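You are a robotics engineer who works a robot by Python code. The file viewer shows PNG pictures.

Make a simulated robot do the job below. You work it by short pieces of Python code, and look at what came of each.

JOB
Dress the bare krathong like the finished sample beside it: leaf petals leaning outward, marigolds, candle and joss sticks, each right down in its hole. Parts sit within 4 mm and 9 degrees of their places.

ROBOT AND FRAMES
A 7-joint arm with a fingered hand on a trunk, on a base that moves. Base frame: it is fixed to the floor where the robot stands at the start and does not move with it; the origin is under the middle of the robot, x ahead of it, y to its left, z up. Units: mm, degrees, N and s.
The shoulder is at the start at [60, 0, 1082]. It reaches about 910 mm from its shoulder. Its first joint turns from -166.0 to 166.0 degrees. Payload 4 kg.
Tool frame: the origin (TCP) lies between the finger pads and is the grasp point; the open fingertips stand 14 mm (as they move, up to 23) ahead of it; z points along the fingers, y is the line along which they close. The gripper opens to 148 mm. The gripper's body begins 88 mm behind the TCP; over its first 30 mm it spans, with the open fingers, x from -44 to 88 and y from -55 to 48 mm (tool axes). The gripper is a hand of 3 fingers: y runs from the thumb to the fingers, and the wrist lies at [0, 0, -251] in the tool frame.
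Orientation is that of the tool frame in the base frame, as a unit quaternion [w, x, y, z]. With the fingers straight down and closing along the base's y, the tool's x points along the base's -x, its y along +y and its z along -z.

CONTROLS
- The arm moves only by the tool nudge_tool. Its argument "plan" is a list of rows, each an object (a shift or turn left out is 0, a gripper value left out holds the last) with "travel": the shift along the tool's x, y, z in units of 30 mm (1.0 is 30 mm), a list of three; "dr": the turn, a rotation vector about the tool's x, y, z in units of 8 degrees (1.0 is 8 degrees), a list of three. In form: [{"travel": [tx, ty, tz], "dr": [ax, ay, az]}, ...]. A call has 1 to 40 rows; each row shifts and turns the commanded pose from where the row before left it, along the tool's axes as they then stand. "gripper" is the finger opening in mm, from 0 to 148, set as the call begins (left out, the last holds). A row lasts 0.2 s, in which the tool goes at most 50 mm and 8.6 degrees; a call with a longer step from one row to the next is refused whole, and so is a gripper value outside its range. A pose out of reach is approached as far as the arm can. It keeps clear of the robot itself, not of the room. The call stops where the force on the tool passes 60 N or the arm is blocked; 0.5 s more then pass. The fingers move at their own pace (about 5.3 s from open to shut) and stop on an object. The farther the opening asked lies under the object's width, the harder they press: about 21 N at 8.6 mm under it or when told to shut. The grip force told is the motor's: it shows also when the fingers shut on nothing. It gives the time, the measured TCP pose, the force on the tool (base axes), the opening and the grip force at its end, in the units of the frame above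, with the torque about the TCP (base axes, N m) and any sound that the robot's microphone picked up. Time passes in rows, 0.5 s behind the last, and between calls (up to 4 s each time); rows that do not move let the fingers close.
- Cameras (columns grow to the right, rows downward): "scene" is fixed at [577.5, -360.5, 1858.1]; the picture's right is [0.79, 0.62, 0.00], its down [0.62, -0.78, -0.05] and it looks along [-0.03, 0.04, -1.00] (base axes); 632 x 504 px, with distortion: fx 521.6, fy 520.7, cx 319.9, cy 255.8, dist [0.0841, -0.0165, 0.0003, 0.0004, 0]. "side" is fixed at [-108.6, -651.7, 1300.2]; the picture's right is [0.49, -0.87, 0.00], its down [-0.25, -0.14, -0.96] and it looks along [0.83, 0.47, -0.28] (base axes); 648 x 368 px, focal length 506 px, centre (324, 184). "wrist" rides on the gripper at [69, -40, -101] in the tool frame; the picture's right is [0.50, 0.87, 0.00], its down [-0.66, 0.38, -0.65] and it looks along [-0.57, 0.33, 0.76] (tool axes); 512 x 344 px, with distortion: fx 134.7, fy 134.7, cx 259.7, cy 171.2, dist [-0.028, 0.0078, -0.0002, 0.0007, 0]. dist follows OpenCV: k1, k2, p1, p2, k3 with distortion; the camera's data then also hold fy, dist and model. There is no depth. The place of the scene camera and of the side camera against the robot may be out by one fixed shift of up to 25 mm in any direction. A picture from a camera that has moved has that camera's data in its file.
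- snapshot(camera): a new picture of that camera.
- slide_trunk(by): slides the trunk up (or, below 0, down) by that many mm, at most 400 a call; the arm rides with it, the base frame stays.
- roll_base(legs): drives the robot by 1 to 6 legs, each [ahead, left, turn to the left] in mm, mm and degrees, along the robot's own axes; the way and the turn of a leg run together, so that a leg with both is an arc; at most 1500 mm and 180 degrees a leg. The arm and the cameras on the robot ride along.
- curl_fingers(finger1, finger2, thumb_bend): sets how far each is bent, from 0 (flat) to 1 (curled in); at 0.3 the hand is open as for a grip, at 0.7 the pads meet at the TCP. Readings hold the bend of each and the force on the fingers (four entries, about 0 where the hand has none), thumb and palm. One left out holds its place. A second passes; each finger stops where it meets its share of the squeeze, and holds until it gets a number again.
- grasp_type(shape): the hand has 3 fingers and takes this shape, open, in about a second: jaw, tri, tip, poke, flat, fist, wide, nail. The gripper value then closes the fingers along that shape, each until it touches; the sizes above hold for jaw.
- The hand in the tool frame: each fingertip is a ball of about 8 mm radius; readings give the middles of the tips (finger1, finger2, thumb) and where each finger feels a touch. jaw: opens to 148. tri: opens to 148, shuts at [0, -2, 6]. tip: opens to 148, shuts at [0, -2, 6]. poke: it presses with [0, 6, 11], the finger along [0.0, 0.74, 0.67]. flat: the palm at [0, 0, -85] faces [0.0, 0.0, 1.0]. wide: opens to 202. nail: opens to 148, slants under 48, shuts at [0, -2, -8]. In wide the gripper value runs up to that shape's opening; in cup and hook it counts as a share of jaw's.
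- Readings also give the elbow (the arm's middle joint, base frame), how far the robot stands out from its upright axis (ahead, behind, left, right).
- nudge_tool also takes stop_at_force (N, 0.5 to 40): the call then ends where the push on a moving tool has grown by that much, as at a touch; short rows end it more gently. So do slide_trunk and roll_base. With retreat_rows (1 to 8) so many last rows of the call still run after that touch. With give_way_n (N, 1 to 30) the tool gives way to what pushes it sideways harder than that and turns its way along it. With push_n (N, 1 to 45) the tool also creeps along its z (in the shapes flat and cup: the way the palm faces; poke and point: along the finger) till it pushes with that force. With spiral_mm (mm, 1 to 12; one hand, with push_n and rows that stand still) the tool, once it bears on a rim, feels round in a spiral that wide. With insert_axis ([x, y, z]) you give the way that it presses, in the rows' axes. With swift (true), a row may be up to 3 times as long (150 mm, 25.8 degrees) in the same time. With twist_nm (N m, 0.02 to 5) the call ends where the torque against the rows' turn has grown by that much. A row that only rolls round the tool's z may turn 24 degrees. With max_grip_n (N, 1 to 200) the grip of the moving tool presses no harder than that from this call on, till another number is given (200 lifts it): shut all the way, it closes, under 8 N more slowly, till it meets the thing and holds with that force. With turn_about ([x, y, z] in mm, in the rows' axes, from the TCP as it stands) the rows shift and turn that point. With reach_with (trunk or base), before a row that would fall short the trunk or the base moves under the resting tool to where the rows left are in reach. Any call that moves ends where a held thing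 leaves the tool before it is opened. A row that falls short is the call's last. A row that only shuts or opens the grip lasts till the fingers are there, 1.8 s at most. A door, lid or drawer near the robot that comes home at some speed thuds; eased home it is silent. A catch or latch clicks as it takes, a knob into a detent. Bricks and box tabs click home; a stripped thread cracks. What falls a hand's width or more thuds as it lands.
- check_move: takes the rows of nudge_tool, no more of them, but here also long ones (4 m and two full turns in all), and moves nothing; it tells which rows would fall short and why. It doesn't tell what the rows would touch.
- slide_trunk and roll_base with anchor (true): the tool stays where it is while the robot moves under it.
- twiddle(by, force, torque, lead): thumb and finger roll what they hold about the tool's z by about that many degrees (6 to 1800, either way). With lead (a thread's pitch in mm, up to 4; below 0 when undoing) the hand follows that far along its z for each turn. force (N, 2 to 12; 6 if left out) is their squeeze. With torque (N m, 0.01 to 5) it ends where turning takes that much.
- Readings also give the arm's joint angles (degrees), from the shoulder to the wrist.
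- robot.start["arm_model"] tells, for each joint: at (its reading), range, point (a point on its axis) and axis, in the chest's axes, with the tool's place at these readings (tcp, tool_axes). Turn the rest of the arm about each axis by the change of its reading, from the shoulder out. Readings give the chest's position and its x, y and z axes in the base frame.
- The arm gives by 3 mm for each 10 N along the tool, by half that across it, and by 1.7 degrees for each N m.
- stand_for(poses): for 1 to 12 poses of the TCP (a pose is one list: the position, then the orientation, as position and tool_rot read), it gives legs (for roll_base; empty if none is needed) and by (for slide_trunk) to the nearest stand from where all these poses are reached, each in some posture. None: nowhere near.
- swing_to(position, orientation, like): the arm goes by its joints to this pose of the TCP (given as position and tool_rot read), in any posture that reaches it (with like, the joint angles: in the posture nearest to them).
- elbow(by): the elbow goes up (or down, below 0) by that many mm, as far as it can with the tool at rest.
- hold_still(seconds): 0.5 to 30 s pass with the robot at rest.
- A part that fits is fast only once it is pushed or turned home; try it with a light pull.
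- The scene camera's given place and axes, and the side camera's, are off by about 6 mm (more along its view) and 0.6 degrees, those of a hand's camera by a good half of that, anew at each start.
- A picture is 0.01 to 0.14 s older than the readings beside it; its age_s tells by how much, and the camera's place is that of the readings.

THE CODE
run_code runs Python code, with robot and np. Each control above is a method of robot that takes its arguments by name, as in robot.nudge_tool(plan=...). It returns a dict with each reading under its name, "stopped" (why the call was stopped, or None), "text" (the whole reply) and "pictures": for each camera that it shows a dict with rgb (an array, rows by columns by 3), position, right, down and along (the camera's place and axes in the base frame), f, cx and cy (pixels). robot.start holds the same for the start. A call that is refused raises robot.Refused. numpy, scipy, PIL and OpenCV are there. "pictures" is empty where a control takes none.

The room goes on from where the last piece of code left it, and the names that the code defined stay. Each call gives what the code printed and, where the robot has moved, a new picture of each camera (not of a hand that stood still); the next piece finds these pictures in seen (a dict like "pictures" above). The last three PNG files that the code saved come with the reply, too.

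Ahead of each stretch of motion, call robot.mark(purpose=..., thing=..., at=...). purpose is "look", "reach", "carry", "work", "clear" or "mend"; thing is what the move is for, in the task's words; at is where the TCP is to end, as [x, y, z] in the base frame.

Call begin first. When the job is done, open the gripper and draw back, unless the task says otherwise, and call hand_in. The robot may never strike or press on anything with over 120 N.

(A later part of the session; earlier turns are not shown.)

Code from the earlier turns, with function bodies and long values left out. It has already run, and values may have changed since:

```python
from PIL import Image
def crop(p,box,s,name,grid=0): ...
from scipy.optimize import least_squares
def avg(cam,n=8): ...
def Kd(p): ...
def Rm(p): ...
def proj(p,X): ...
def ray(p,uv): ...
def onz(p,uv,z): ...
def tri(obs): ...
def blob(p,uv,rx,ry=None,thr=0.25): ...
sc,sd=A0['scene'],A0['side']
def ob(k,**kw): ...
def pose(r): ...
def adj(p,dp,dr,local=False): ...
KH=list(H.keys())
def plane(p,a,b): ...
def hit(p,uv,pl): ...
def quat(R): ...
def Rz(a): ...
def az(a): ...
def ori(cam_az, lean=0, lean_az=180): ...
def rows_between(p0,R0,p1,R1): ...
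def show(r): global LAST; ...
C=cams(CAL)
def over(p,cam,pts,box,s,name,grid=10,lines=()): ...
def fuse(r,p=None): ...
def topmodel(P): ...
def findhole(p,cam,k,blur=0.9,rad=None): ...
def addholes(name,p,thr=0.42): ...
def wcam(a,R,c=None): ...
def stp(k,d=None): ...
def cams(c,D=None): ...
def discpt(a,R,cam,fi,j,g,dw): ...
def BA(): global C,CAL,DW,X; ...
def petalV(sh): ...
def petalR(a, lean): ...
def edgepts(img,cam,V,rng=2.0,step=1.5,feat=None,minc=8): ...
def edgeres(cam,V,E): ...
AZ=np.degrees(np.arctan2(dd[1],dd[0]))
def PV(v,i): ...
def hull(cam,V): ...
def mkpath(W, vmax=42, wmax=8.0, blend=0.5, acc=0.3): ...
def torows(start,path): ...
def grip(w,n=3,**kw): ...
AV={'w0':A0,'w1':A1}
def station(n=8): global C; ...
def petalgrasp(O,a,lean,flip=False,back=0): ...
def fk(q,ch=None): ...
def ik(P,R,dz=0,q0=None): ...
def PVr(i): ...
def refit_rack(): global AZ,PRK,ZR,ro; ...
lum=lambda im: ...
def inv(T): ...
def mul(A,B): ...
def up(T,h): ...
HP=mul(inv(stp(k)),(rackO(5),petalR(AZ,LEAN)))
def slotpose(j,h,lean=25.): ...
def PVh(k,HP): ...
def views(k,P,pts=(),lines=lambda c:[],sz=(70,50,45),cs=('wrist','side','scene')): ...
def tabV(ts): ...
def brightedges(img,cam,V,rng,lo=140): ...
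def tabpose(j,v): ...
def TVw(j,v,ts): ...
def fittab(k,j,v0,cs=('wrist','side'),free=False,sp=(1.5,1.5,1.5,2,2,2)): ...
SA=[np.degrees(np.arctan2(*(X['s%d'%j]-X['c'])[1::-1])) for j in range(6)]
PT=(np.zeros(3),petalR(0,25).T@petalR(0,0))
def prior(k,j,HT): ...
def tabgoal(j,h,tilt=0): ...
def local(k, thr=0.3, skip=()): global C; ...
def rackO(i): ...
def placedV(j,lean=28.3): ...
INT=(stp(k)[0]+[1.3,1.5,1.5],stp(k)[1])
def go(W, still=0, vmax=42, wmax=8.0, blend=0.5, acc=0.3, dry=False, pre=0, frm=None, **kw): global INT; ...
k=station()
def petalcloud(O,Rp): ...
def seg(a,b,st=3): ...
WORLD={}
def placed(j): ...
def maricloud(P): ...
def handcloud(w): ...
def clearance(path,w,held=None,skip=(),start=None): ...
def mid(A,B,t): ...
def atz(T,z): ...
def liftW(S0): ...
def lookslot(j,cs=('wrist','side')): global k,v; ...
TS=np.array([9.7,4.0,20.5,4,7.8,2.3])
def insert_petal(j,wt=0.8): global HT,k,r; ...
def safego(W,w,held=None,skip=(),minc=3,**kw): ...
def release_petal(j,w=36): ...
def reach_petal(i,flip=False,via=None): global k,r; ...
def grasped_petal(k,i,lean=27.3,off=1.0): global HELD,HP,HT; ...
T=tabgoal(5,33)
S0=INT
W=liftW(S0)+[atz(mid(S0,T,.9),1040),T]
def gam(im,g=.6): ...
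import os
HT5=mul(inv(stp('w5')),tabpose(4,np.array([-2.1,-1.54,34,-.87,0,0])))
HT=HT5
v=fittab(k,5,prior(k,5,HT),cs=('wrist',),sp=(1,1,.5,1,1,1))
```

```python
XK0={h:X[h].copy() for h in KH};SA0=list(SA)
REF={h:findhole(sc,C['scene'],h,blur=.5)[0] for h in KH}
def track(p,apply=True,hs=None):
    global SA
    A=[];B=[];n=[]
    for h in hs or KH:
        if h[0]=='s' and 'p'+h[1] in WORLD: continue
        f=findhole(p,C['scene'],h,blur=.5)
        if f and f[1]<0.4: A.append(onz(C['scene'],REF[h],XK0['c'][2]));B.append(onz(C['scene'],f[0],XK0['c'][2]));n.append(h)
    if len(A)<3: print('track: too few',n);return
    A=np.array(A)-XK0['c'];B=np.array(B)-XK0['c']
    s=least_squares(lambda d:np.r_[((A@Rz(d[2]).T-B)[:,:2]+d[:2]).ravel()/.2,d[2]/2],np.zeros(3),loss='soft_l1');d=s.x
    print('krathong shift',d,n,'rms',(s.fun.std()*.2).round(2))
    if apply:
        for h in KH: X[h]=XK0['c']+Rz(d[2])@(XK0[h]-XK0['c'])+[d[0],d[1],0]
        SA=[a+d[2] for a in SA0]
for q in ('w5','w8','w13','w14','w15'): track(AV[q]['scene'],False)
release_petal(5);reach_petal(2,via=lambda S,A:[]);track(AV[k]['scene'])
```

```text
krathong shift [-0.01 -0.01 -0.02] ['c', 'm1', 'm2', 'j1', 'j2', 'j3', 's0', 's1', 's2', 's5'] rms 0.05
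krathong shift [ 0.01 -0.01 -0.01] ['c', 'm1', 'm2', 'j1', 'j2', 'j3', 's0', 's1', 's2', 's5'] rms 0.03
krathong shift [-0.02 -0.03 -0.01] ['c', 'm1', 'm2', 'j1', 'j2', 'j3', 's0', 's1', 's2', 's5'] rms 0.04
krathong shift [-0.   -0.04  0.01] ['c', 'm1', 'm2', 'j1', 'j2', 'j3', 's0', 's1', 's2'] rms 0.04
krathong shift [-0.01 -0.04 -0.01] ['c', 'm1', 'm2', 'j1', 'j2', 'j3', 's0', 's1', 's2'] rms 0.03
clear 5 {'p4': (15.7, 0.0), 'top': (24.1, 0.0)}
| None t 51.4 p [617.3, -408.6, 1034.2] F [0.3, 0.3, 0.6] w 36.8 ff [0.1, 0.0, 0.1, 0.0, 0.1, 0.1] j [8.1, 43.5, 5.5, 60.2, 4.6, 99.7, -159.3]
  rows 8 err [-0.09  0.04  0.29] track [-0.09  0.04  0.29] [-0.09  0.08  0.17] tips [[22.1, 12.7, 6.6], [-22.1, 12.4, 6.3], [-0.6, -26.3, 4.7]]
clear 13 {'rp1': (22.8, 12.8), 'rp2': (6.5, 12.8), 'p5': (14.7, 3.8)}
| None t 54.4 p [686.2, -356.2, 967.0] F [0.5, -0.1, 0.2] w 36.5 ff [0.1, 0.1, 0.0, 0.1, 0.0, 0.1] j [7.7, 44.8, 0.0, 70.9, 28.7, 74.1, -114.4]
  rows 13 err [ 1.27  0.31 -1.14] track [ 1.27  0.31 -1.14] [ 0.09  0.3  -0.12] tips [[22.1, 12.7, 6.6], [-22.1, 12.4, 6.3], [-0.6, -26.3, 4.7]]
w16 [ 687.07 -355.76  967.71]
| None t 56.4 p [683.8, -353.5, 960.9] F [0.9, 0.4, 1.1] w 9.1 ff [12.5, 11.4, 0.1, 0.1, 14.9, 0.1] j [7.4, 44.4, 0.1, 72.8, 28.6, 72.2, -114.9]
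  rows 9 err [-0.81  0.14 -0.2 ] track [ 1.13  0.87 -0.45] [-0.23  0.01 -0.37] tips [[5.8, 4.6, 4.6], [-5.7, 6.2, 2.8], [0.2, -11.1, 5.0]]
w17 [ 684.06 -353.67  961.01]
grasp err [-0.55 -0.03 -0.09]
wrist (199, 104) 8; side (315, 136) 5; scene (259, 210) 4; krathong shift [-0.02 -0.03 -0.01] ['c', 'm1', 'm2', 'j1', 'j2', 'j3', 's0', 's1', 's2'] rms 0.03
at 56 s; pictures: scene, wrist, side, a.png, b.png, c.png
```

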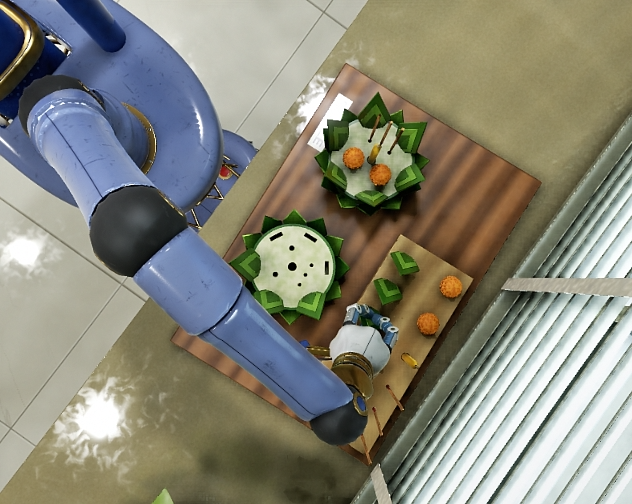

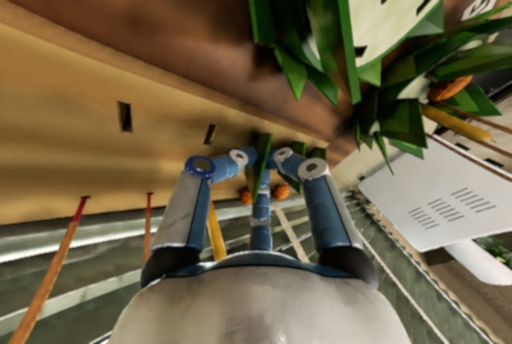

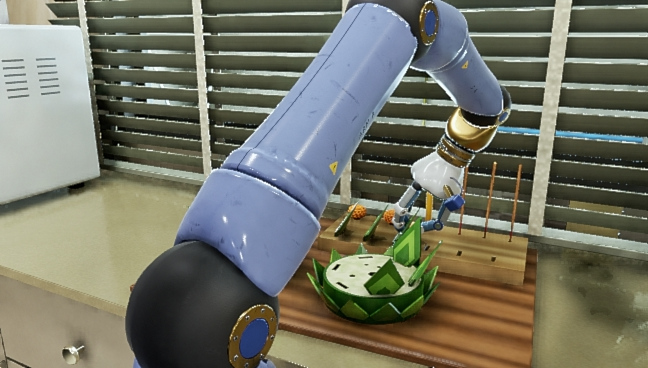

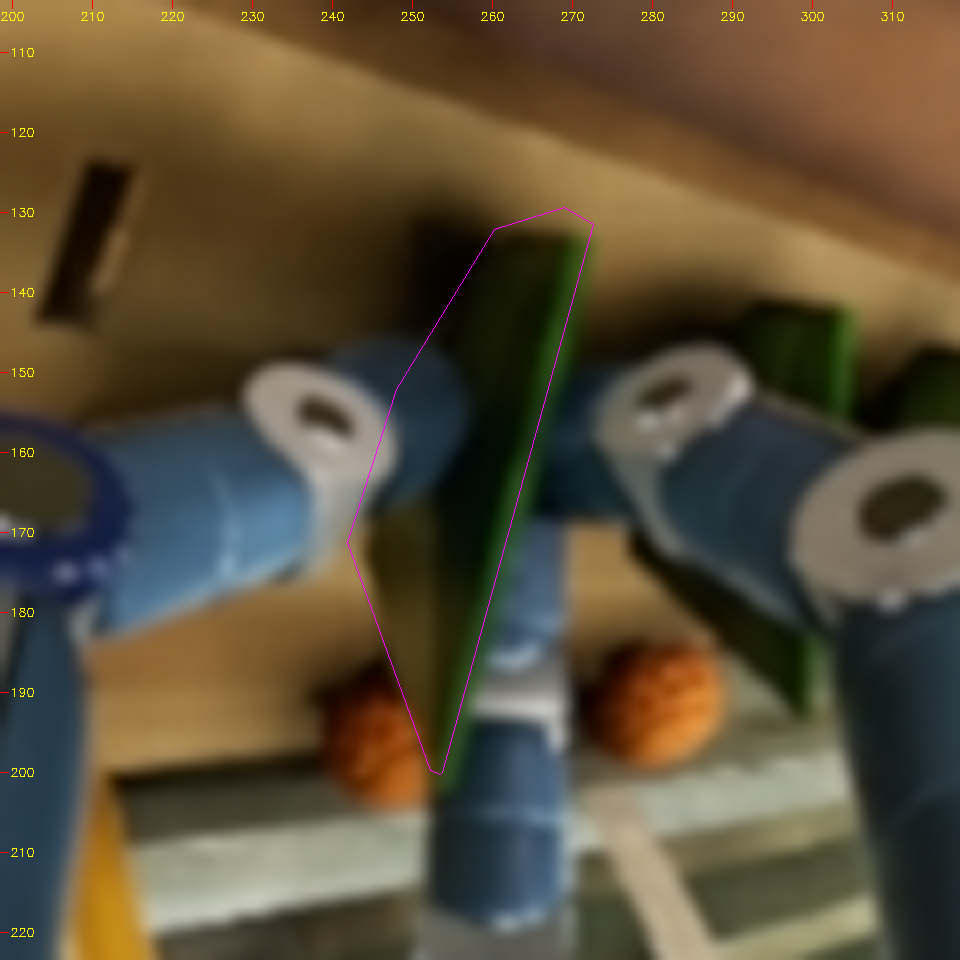

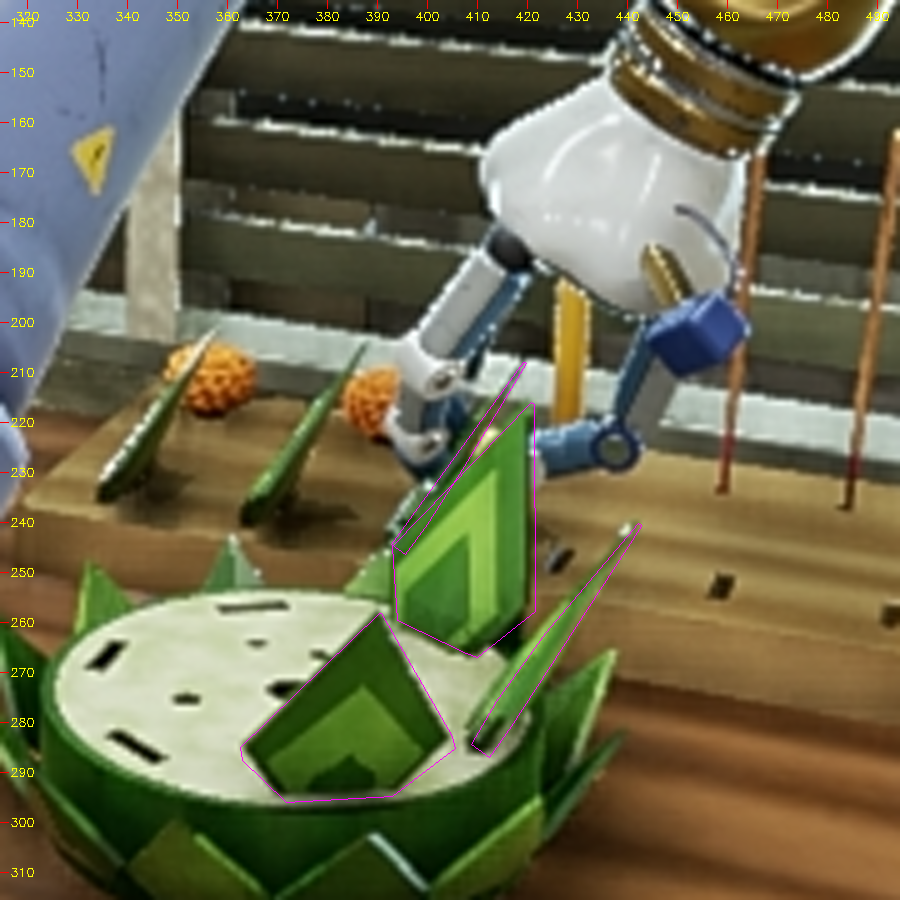

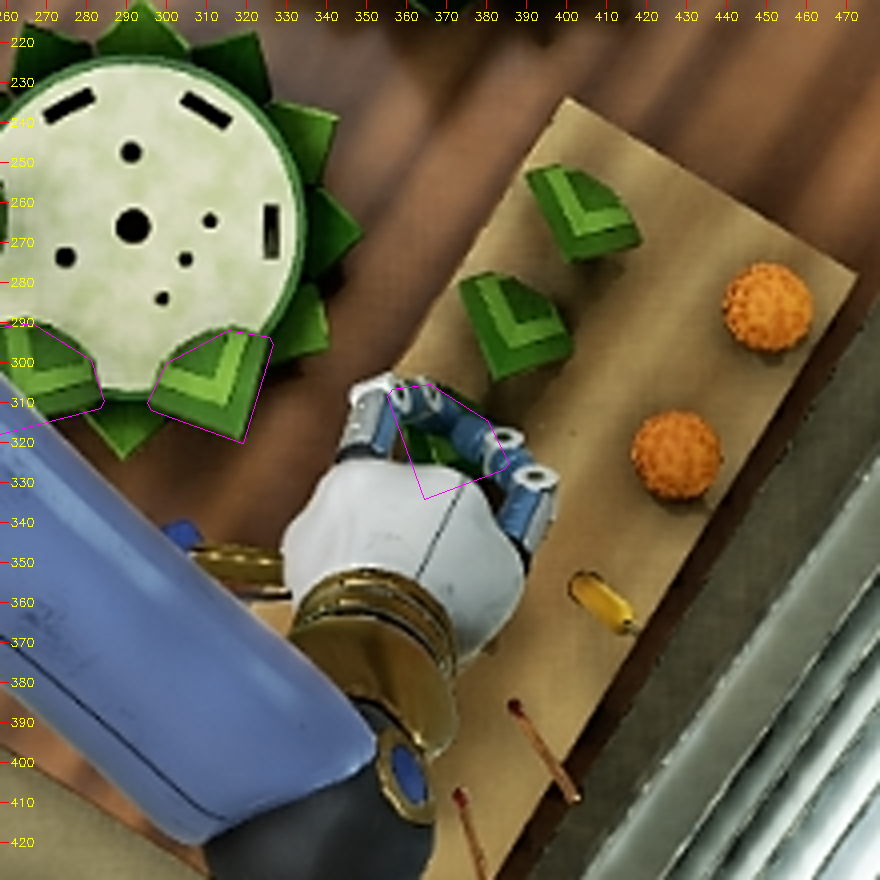

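```python
grasped_petal(k,2,28.3,0.8)
T=tabgoal(2,33);S0=INT
W=liftW(S0)+[atz(mid(S0,T,.25),1078),atz(mid(S0,T,.92),1062),T]
robot.mark(purpose='carry',thing='leaf petal',at=tabgoal(2,0)[0].tolist())
r=safego(W,9,HELD,vmax=28,still=1)
lookslot(2,cs=('wrist',))
```

```text
clear 21 {'rp1': (16.1, 4.8), 'top': (9.5, 20.8)}
| None t 61.1 p [455.7, -336.9, 1007.9] F [-0.4, 0.3, 0.6] w 9.7 ff [12.3, 11.6, 0.0, 0.0, 19.2, 0.0] j [11.3, -11.6, 32.8, 140.7, -20.6, 33.2, 61.2]
  rows 22 err [-0.86 -1.27 -0.69] track [-0.86 -1.27 -0.69] [ 0.1  -0.09  0.07] tips [[6.4, 3.9, 3.8], [-7.4, 5.0, 2.5], [-0.3, -12.1, 5.3]]
w18 [ 455.94 -336.96 1007.06]
local ['c', 'm1', 'j1', 'j2', 'j3', 's0', 's1'] [-0.33  0.44 -0.5 ] rms 0.13
prior [-1.13  0.51 30.97 -0.01 -0.07  0.04] 
fit [-1.29  0.67 30.97  0.01 -0.08 -0.03  9.7   4.   20.5   4.    7.8   2.3 ] {'wrist': (6, np.float64(0.07))} tip(across,out,up) [-1.26  0.67 10.47]
wrist (213, 97) 12; side (312, 243) 16; scene (234, 195) 12;
at 61 s; pictures: scene, wrist, side, a.png, b.png, c.png
```

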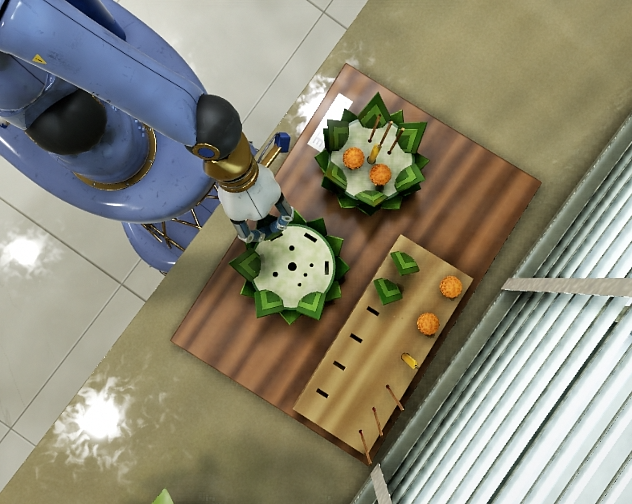

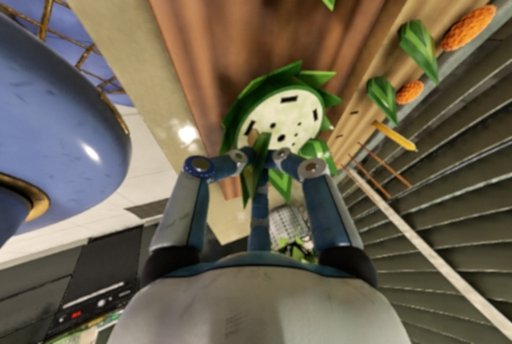

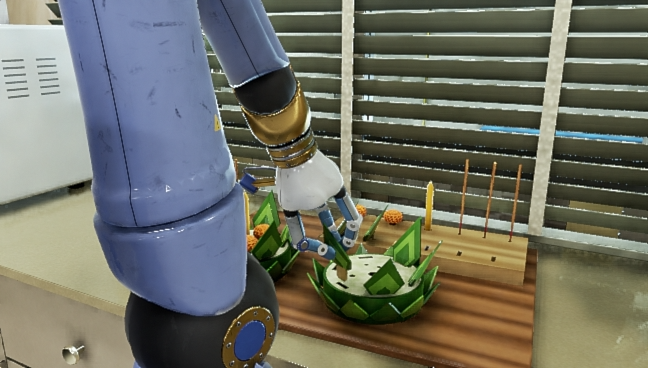

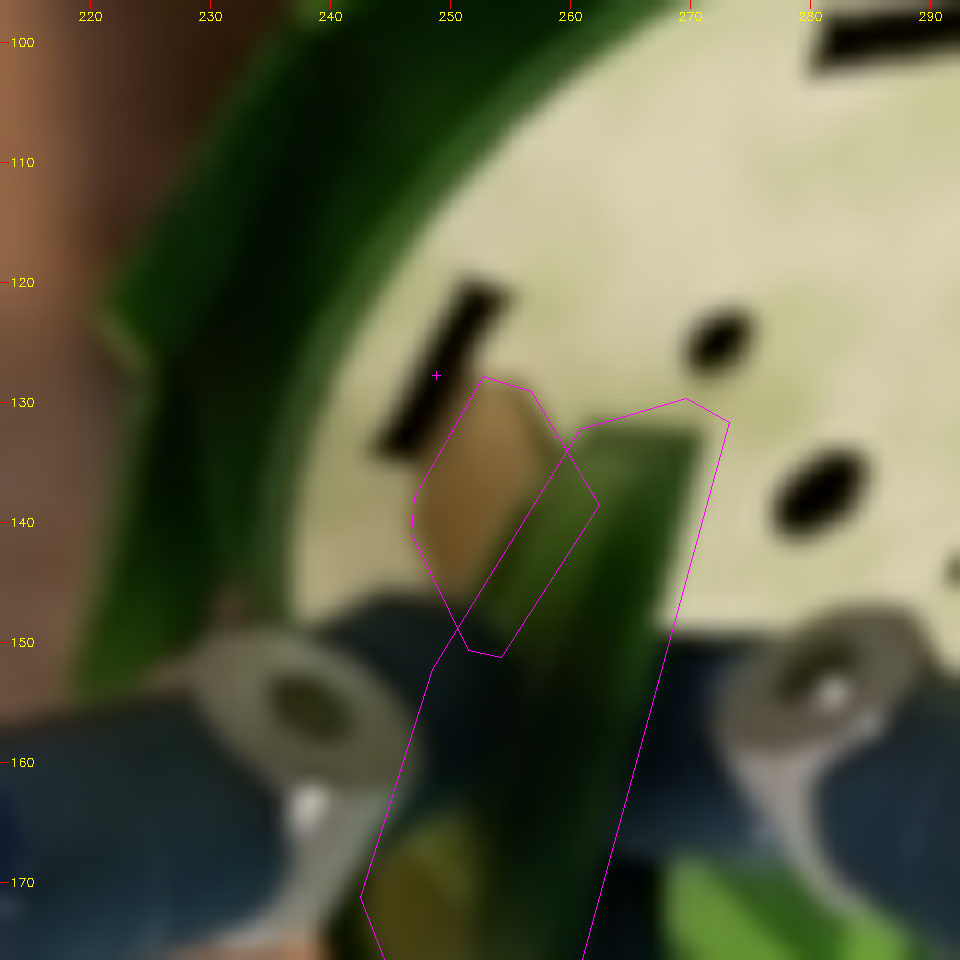

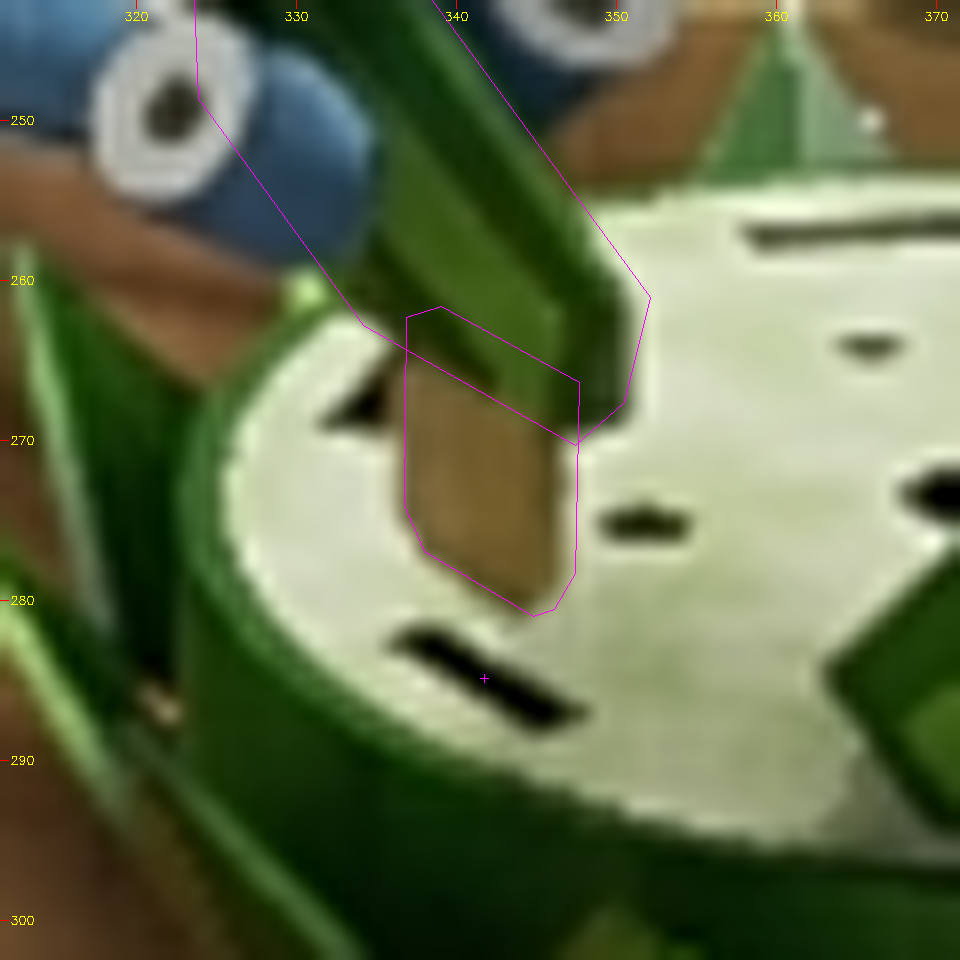

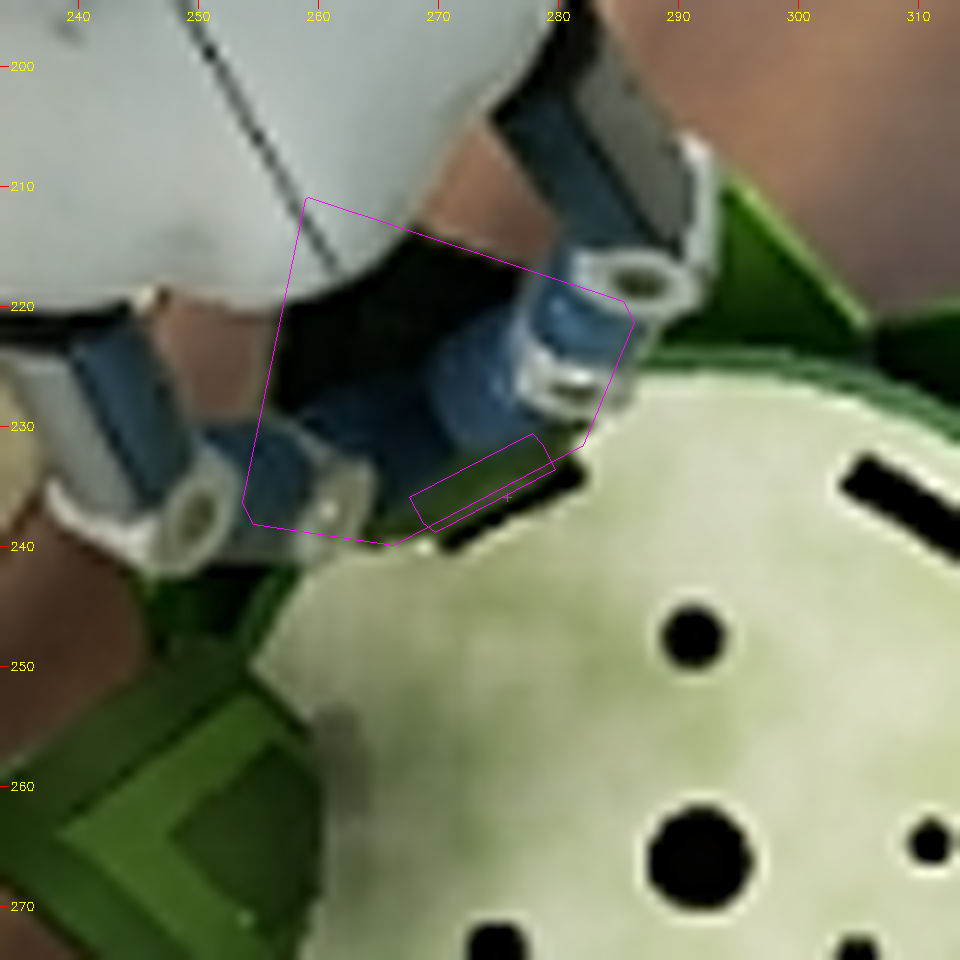

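```python
v=fittab(k,2,prior(k,2,HT),cs=('wrist','side'),sp=(1,1,.5,1,1,1))
assert np.abs(v[:6]-prior(k,2,HT)).max()<2
p=insert_petal(2,1.0)
views(k,X['s2'],[X[h] for h in KH],sz=(60,45),cs=('wrist','side'))
```

```text
prior [-1.13  0.51 30.97 -0.01 -0.07  0.04] 
fit [-0.8   1.42 30.53 -0.12 -0.14 -0.57  9.7   4.   20.5   4.    7.8   2.3 ] {'wrist': (6, np.float64(0.06)), 'side': (20, np.float64(0.28))} tip(across,out,up) [-0.75  1.38 10.03]
| None t 63.2 p [456.6, -335.4, 975.5] F [1.1, 0.2, 1.8] w 9.7 ff [12.5, 12.5, 0.0, 0.1, 18.8, 0.1] j [14.5, -6.5, 37.5, 143.6, -30.8, 27.7, 72.2]
  rows 9 err [-0.69  1.    2.44] track [-1.5   0.34  0.52] [ 0.15 -0.3  -0.09] tips [[6.4, 3.9, 3.8], [-7.4, 5.0, 2.5], [-0.3, -12.1, 5.3]]
w19 [ 457.19 -335.54  975.13]
local ['j1', 'j2', 's0', 's1'] [-0.56 -0.16 -0.13] rms 0.08
seat [ 0.42  0.77 -1.02 -0.18 -0.1  -0.05]
wrist (196, 84) 8; side (297, 240) 11;
at 63 s; pictures: scene, wrist, side, a.png, b.png
```

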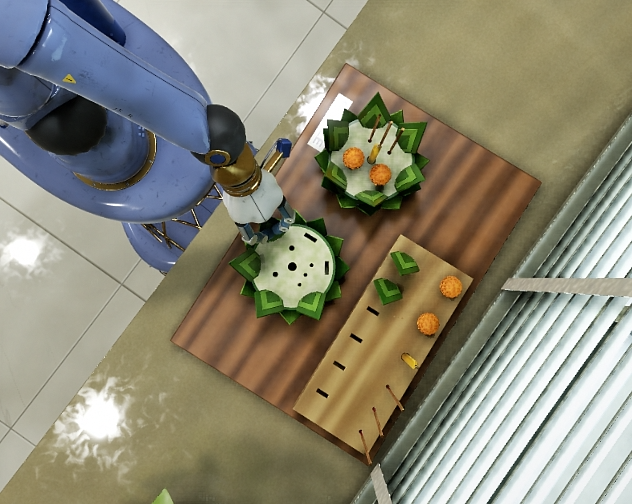

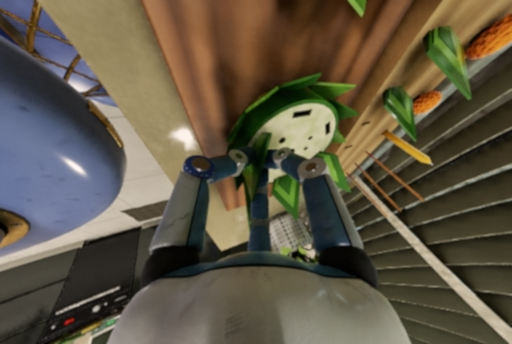

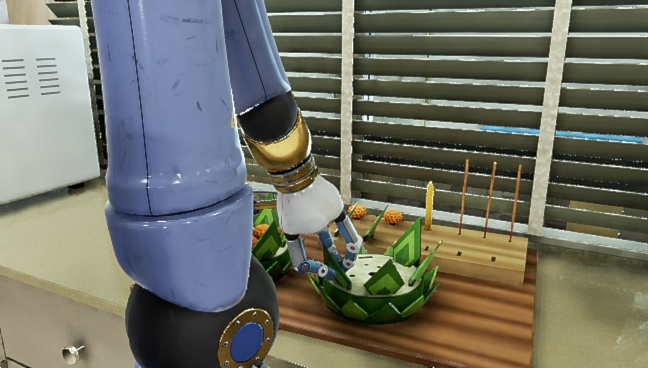

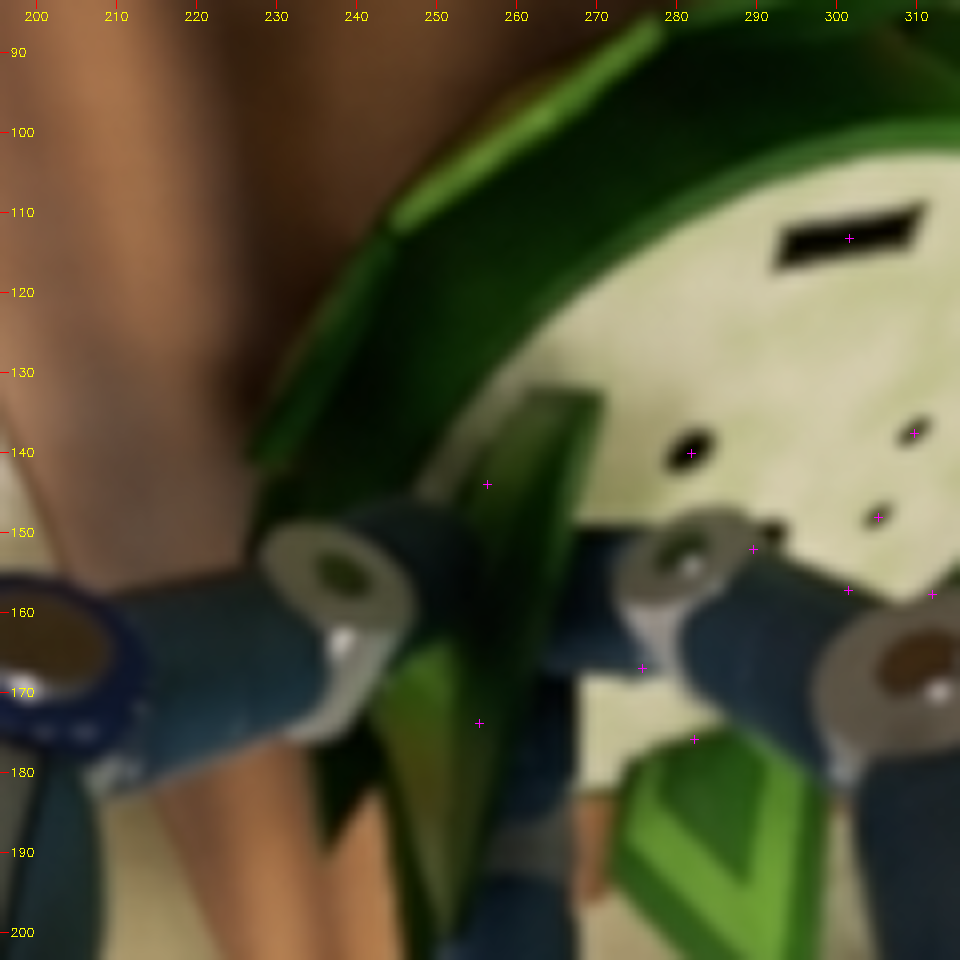

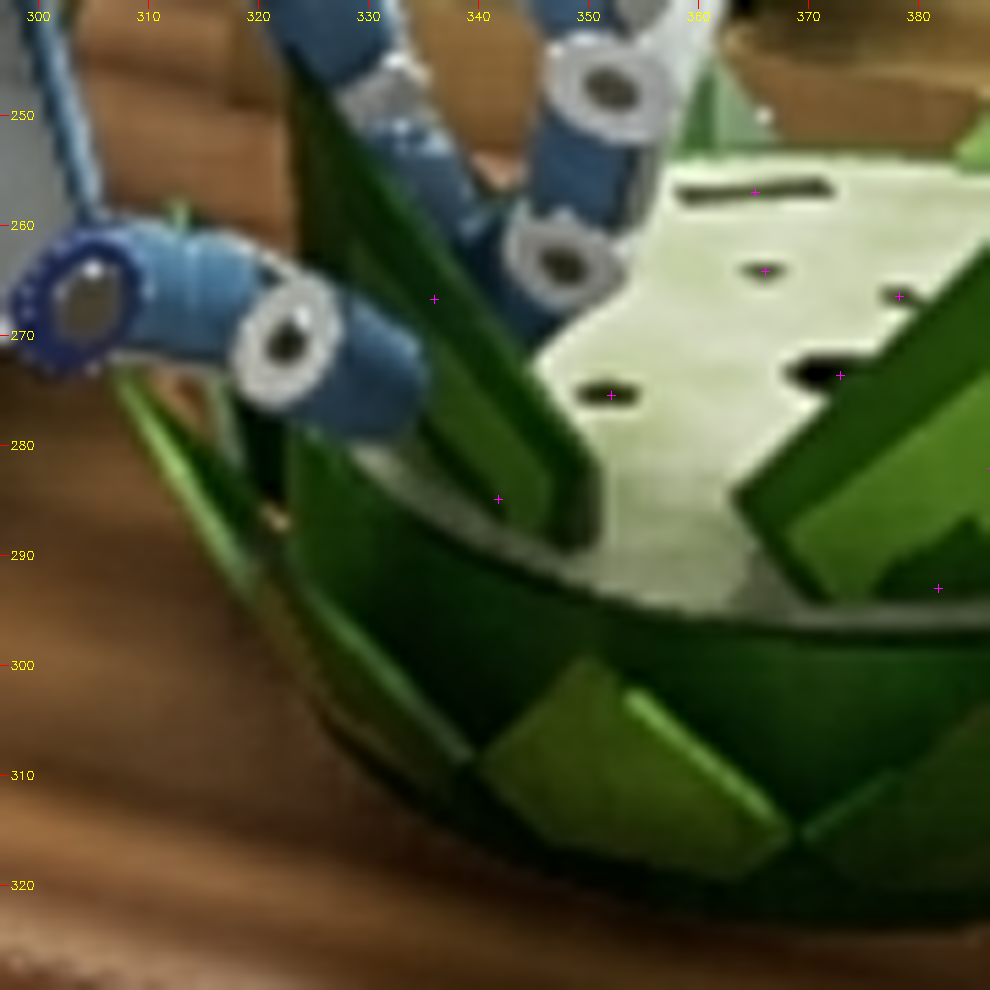

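```python
sc0=np.mean([X['st%d'%i] for i in range(6)],0);scl=[]
for i in range(6):
    d=X['st%d'%i]-sc0;a_=np.degrees(np.arctan2(d[1],d[0]));scl.append(petalcloud(np.r_[sc0[:2],X['c'][2]+1]+az(a_)*60,petalR(a_,24)))
WORLD['sample']=(np.concatenate(scl+[seg(sc0+[d,27,0],sc0+[d,27,72]) for d in (-22,0,20)]+[seg(sc0,X['Sct'])]),4)
release_petal(2);reach_petal(1);track(AV[k]['scene'])
```

```text
clear 5 {'top': (22.9, 0.0), 'p3': (18.2, 0.0)}
| None t 66.4 p [428.7, -322.8, 1031.4] F [-0.4, 0.6, -0.1] w 37.0 ff [0.0, 0.0, 0.0, 0.1, 0.0, 0.0] j [6.0, -18.9, 30.4, 140.9, -13.4, 39.3, 56.6]
  rows 8 err [-1.68  0.97 -2.46] track [-1.68  0.97 -2.46] [ 0.11 -0.24  0.02] tips [[21.9, 13.4, 5.7], [-21.4, 13.3, 5.8], [0.2, -24.9, 6.4]]
clear 21 {'rp0': (22.8, 20.8), 'rp1': (6.5, 20.8), 'p5': (9.3, 20.8), 'p2': (8.8, 2.0)}
| None t 70.9 p [677.6, -300.0, 967.9] F [-0.2, 0.4, 0.6] w 37.0 ff [0.0, 0.1, 0.1, 0.0, 0.0, 0.1] j [-1.7, 42.4, -6.1, 75.6, 34.2, 70.9, -113.4]
  rows 21 err [-1.03  0.9  -0.24] track [-1.03  0.9  -0.24] [ 0.11 -0.15 -0.23] tips [[21.9, 13.4, 5.7], [-21.4, 13.3, 5.8], [0.2, -24.9, 6.4]]
w20 [ 678.4  -300.73  967.46]
| None t 72.9 p [677.8, -299.1, 959.4] F [0.0, -0.3, -0.5] w 9.9 ff [11.1, 11.4, 0.0, 0.0, 14.8, 0.1] j [-1.7, 43.1, -5.9, 75.6, 34.2, 70.4, -114.0]
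  rows 8 err [-0.5  -1.07 -1.7 ] track [-0.55 -1.02 -2.34] [ 0.19 -0.17  0.19] tips [[6.4, 5.7, 3.0], [-5.6, 5.7, 3.7], [-0.2, -10.9, 5.0]]
w21 [ 678.98 -298.2   960.13]
grasp err [ 0.68 -0.18 -0.96]
wrist (200, 104) 8; side (285, 131) 5; scene (276, 182) 4; krathong shift [-0.01 -0.03  0.01] ['c', 'm1', 'j1', 'j2', 's0', 's1'] rms 0.04
at 73 s; pictures: scene, wrist, side, a.png, b.png, c.png
```

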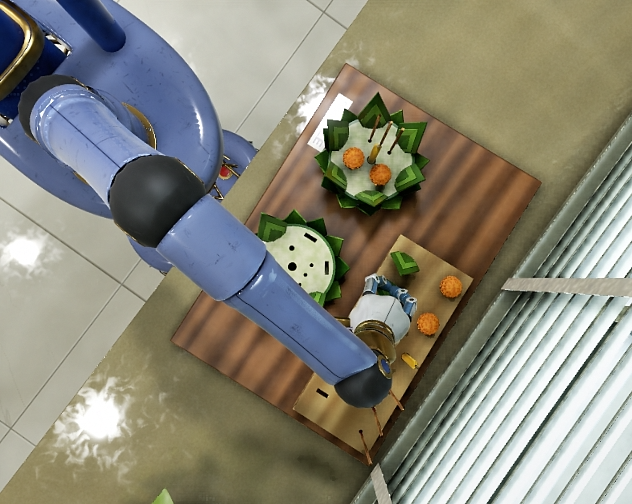

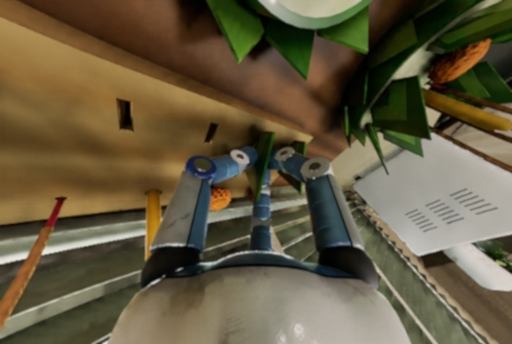

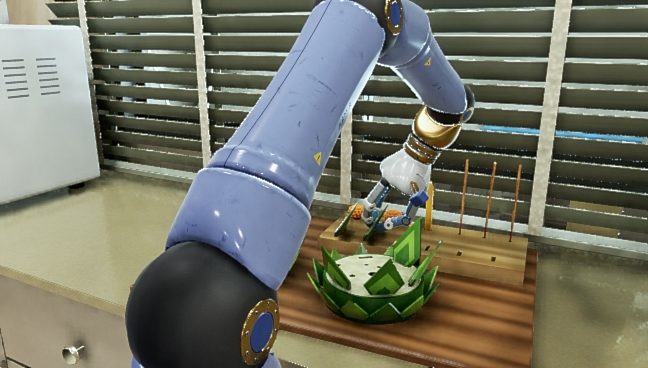

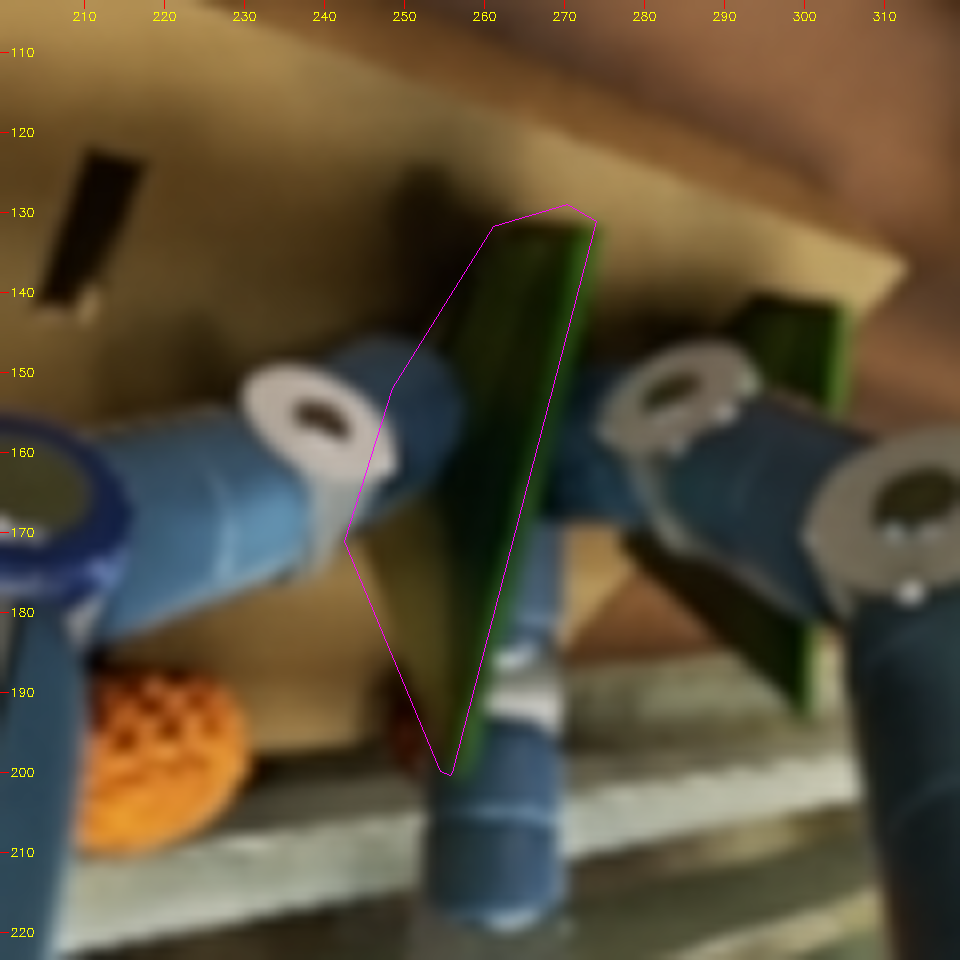

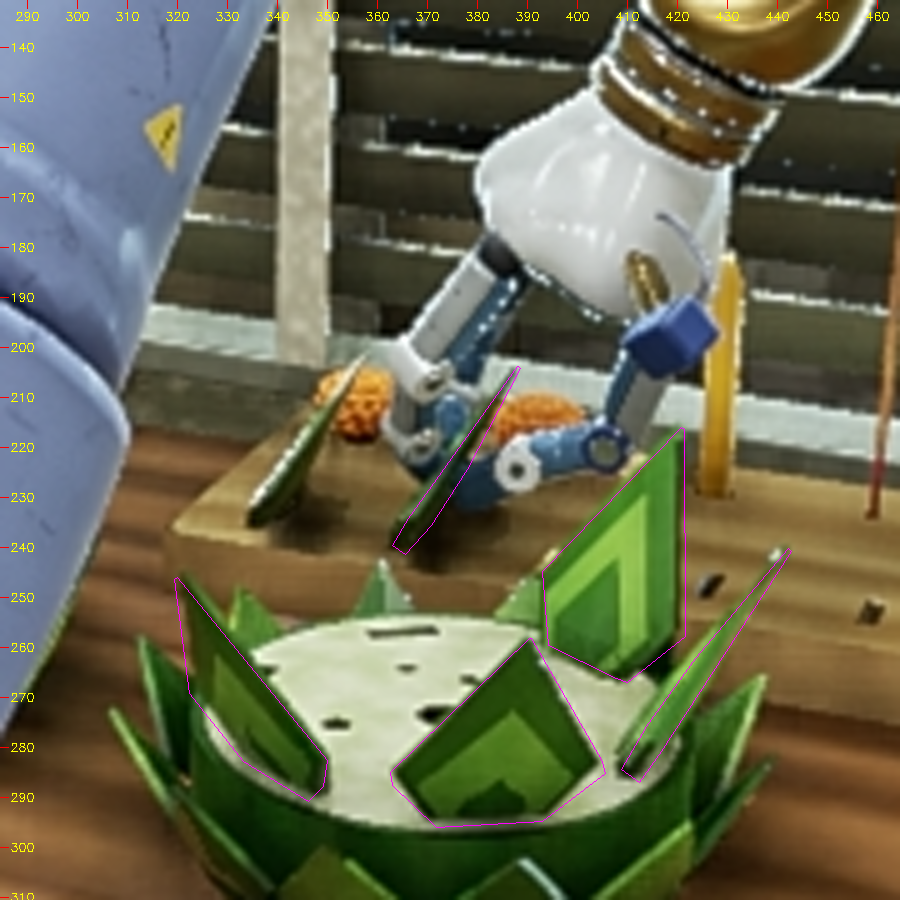

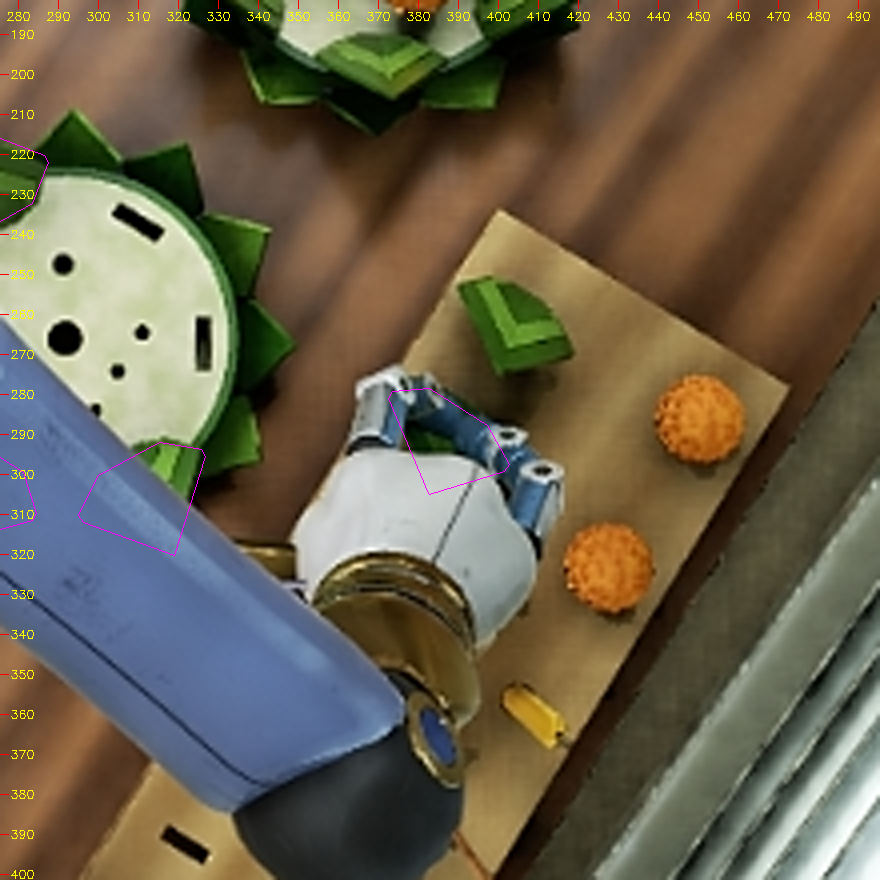

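```python
def midy(A,B,t,th):
    return A[0]*(1-t)+B[0]*t,Rz(th*t)@mid(A,(B[0],Rz(-th)@B[1]),t)[1]
grasped_petal(k,1,28.3,0.6)
T=tabgoal(1,35);S0=INT
W=liftW(S0)+[atz(midy(S0,T,.15,-180),1058),atz(midy(S0,T,.55,-180),1060),atz(midy(S0,T,.95,-180),1050),T]
robot.mark(purpose='carry',thing='leaf petal',at=tabgoal(1,0)[0].tolist())
r=safego(W,9,HELD,vmax=28,still=1,wmax=8.4)
lookslot(1,cs=('wrist',))
```

```text
clear 27 {'rp0': (14.3, 6.0), 'sample': (21.1, 26.8), 'top': (11.6, 26.8), 'p5': (5.0, 0.0)}
| None t 78.9 p [512.9, -292.1, 1008.6] F [-0.3, 1.1, 0.5] w 10.4 ff [11.2, 11.0, 0.0, 0.1, 19.0, 0.0] j [-55.0, 19.7, -29.9, 107.4, -15.8, 64.7, 116.5]
  rows 28 err [-1.31  0.58 -1.13] track [-1.31  0.58 -1.13] [-0.24  0.12  0.03] tips [[6.7, 5.0, 2.1], [-7.4, 5.1, 2.4], [0.4, -12.4, 4.9]]
w22 [ 512.94 -292.73 1009.68]
local ['c', 'j1', 'j2', 'j3', 's0'] [ 0.36 -0.44  0.52] rms 0.07
prior [-1.   -0.56 35.53 -0.29  0.08  0.06] 
fit [-0.75 -0.52 35.4  -0.05 -0.22  0.63  9.7   4.   20.5   4.    7.8   2.3 ] {'wrist': (19, np.float64(0.09))} tip(across,out,up) [-0.67 -0.53 14.9 ]
wrist (213, 97) 12; side (306, 223) 16; scene (269, 196) 12;
at 79 s; pictures: scene, wrist, side, a.png, b.png, c.png
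```

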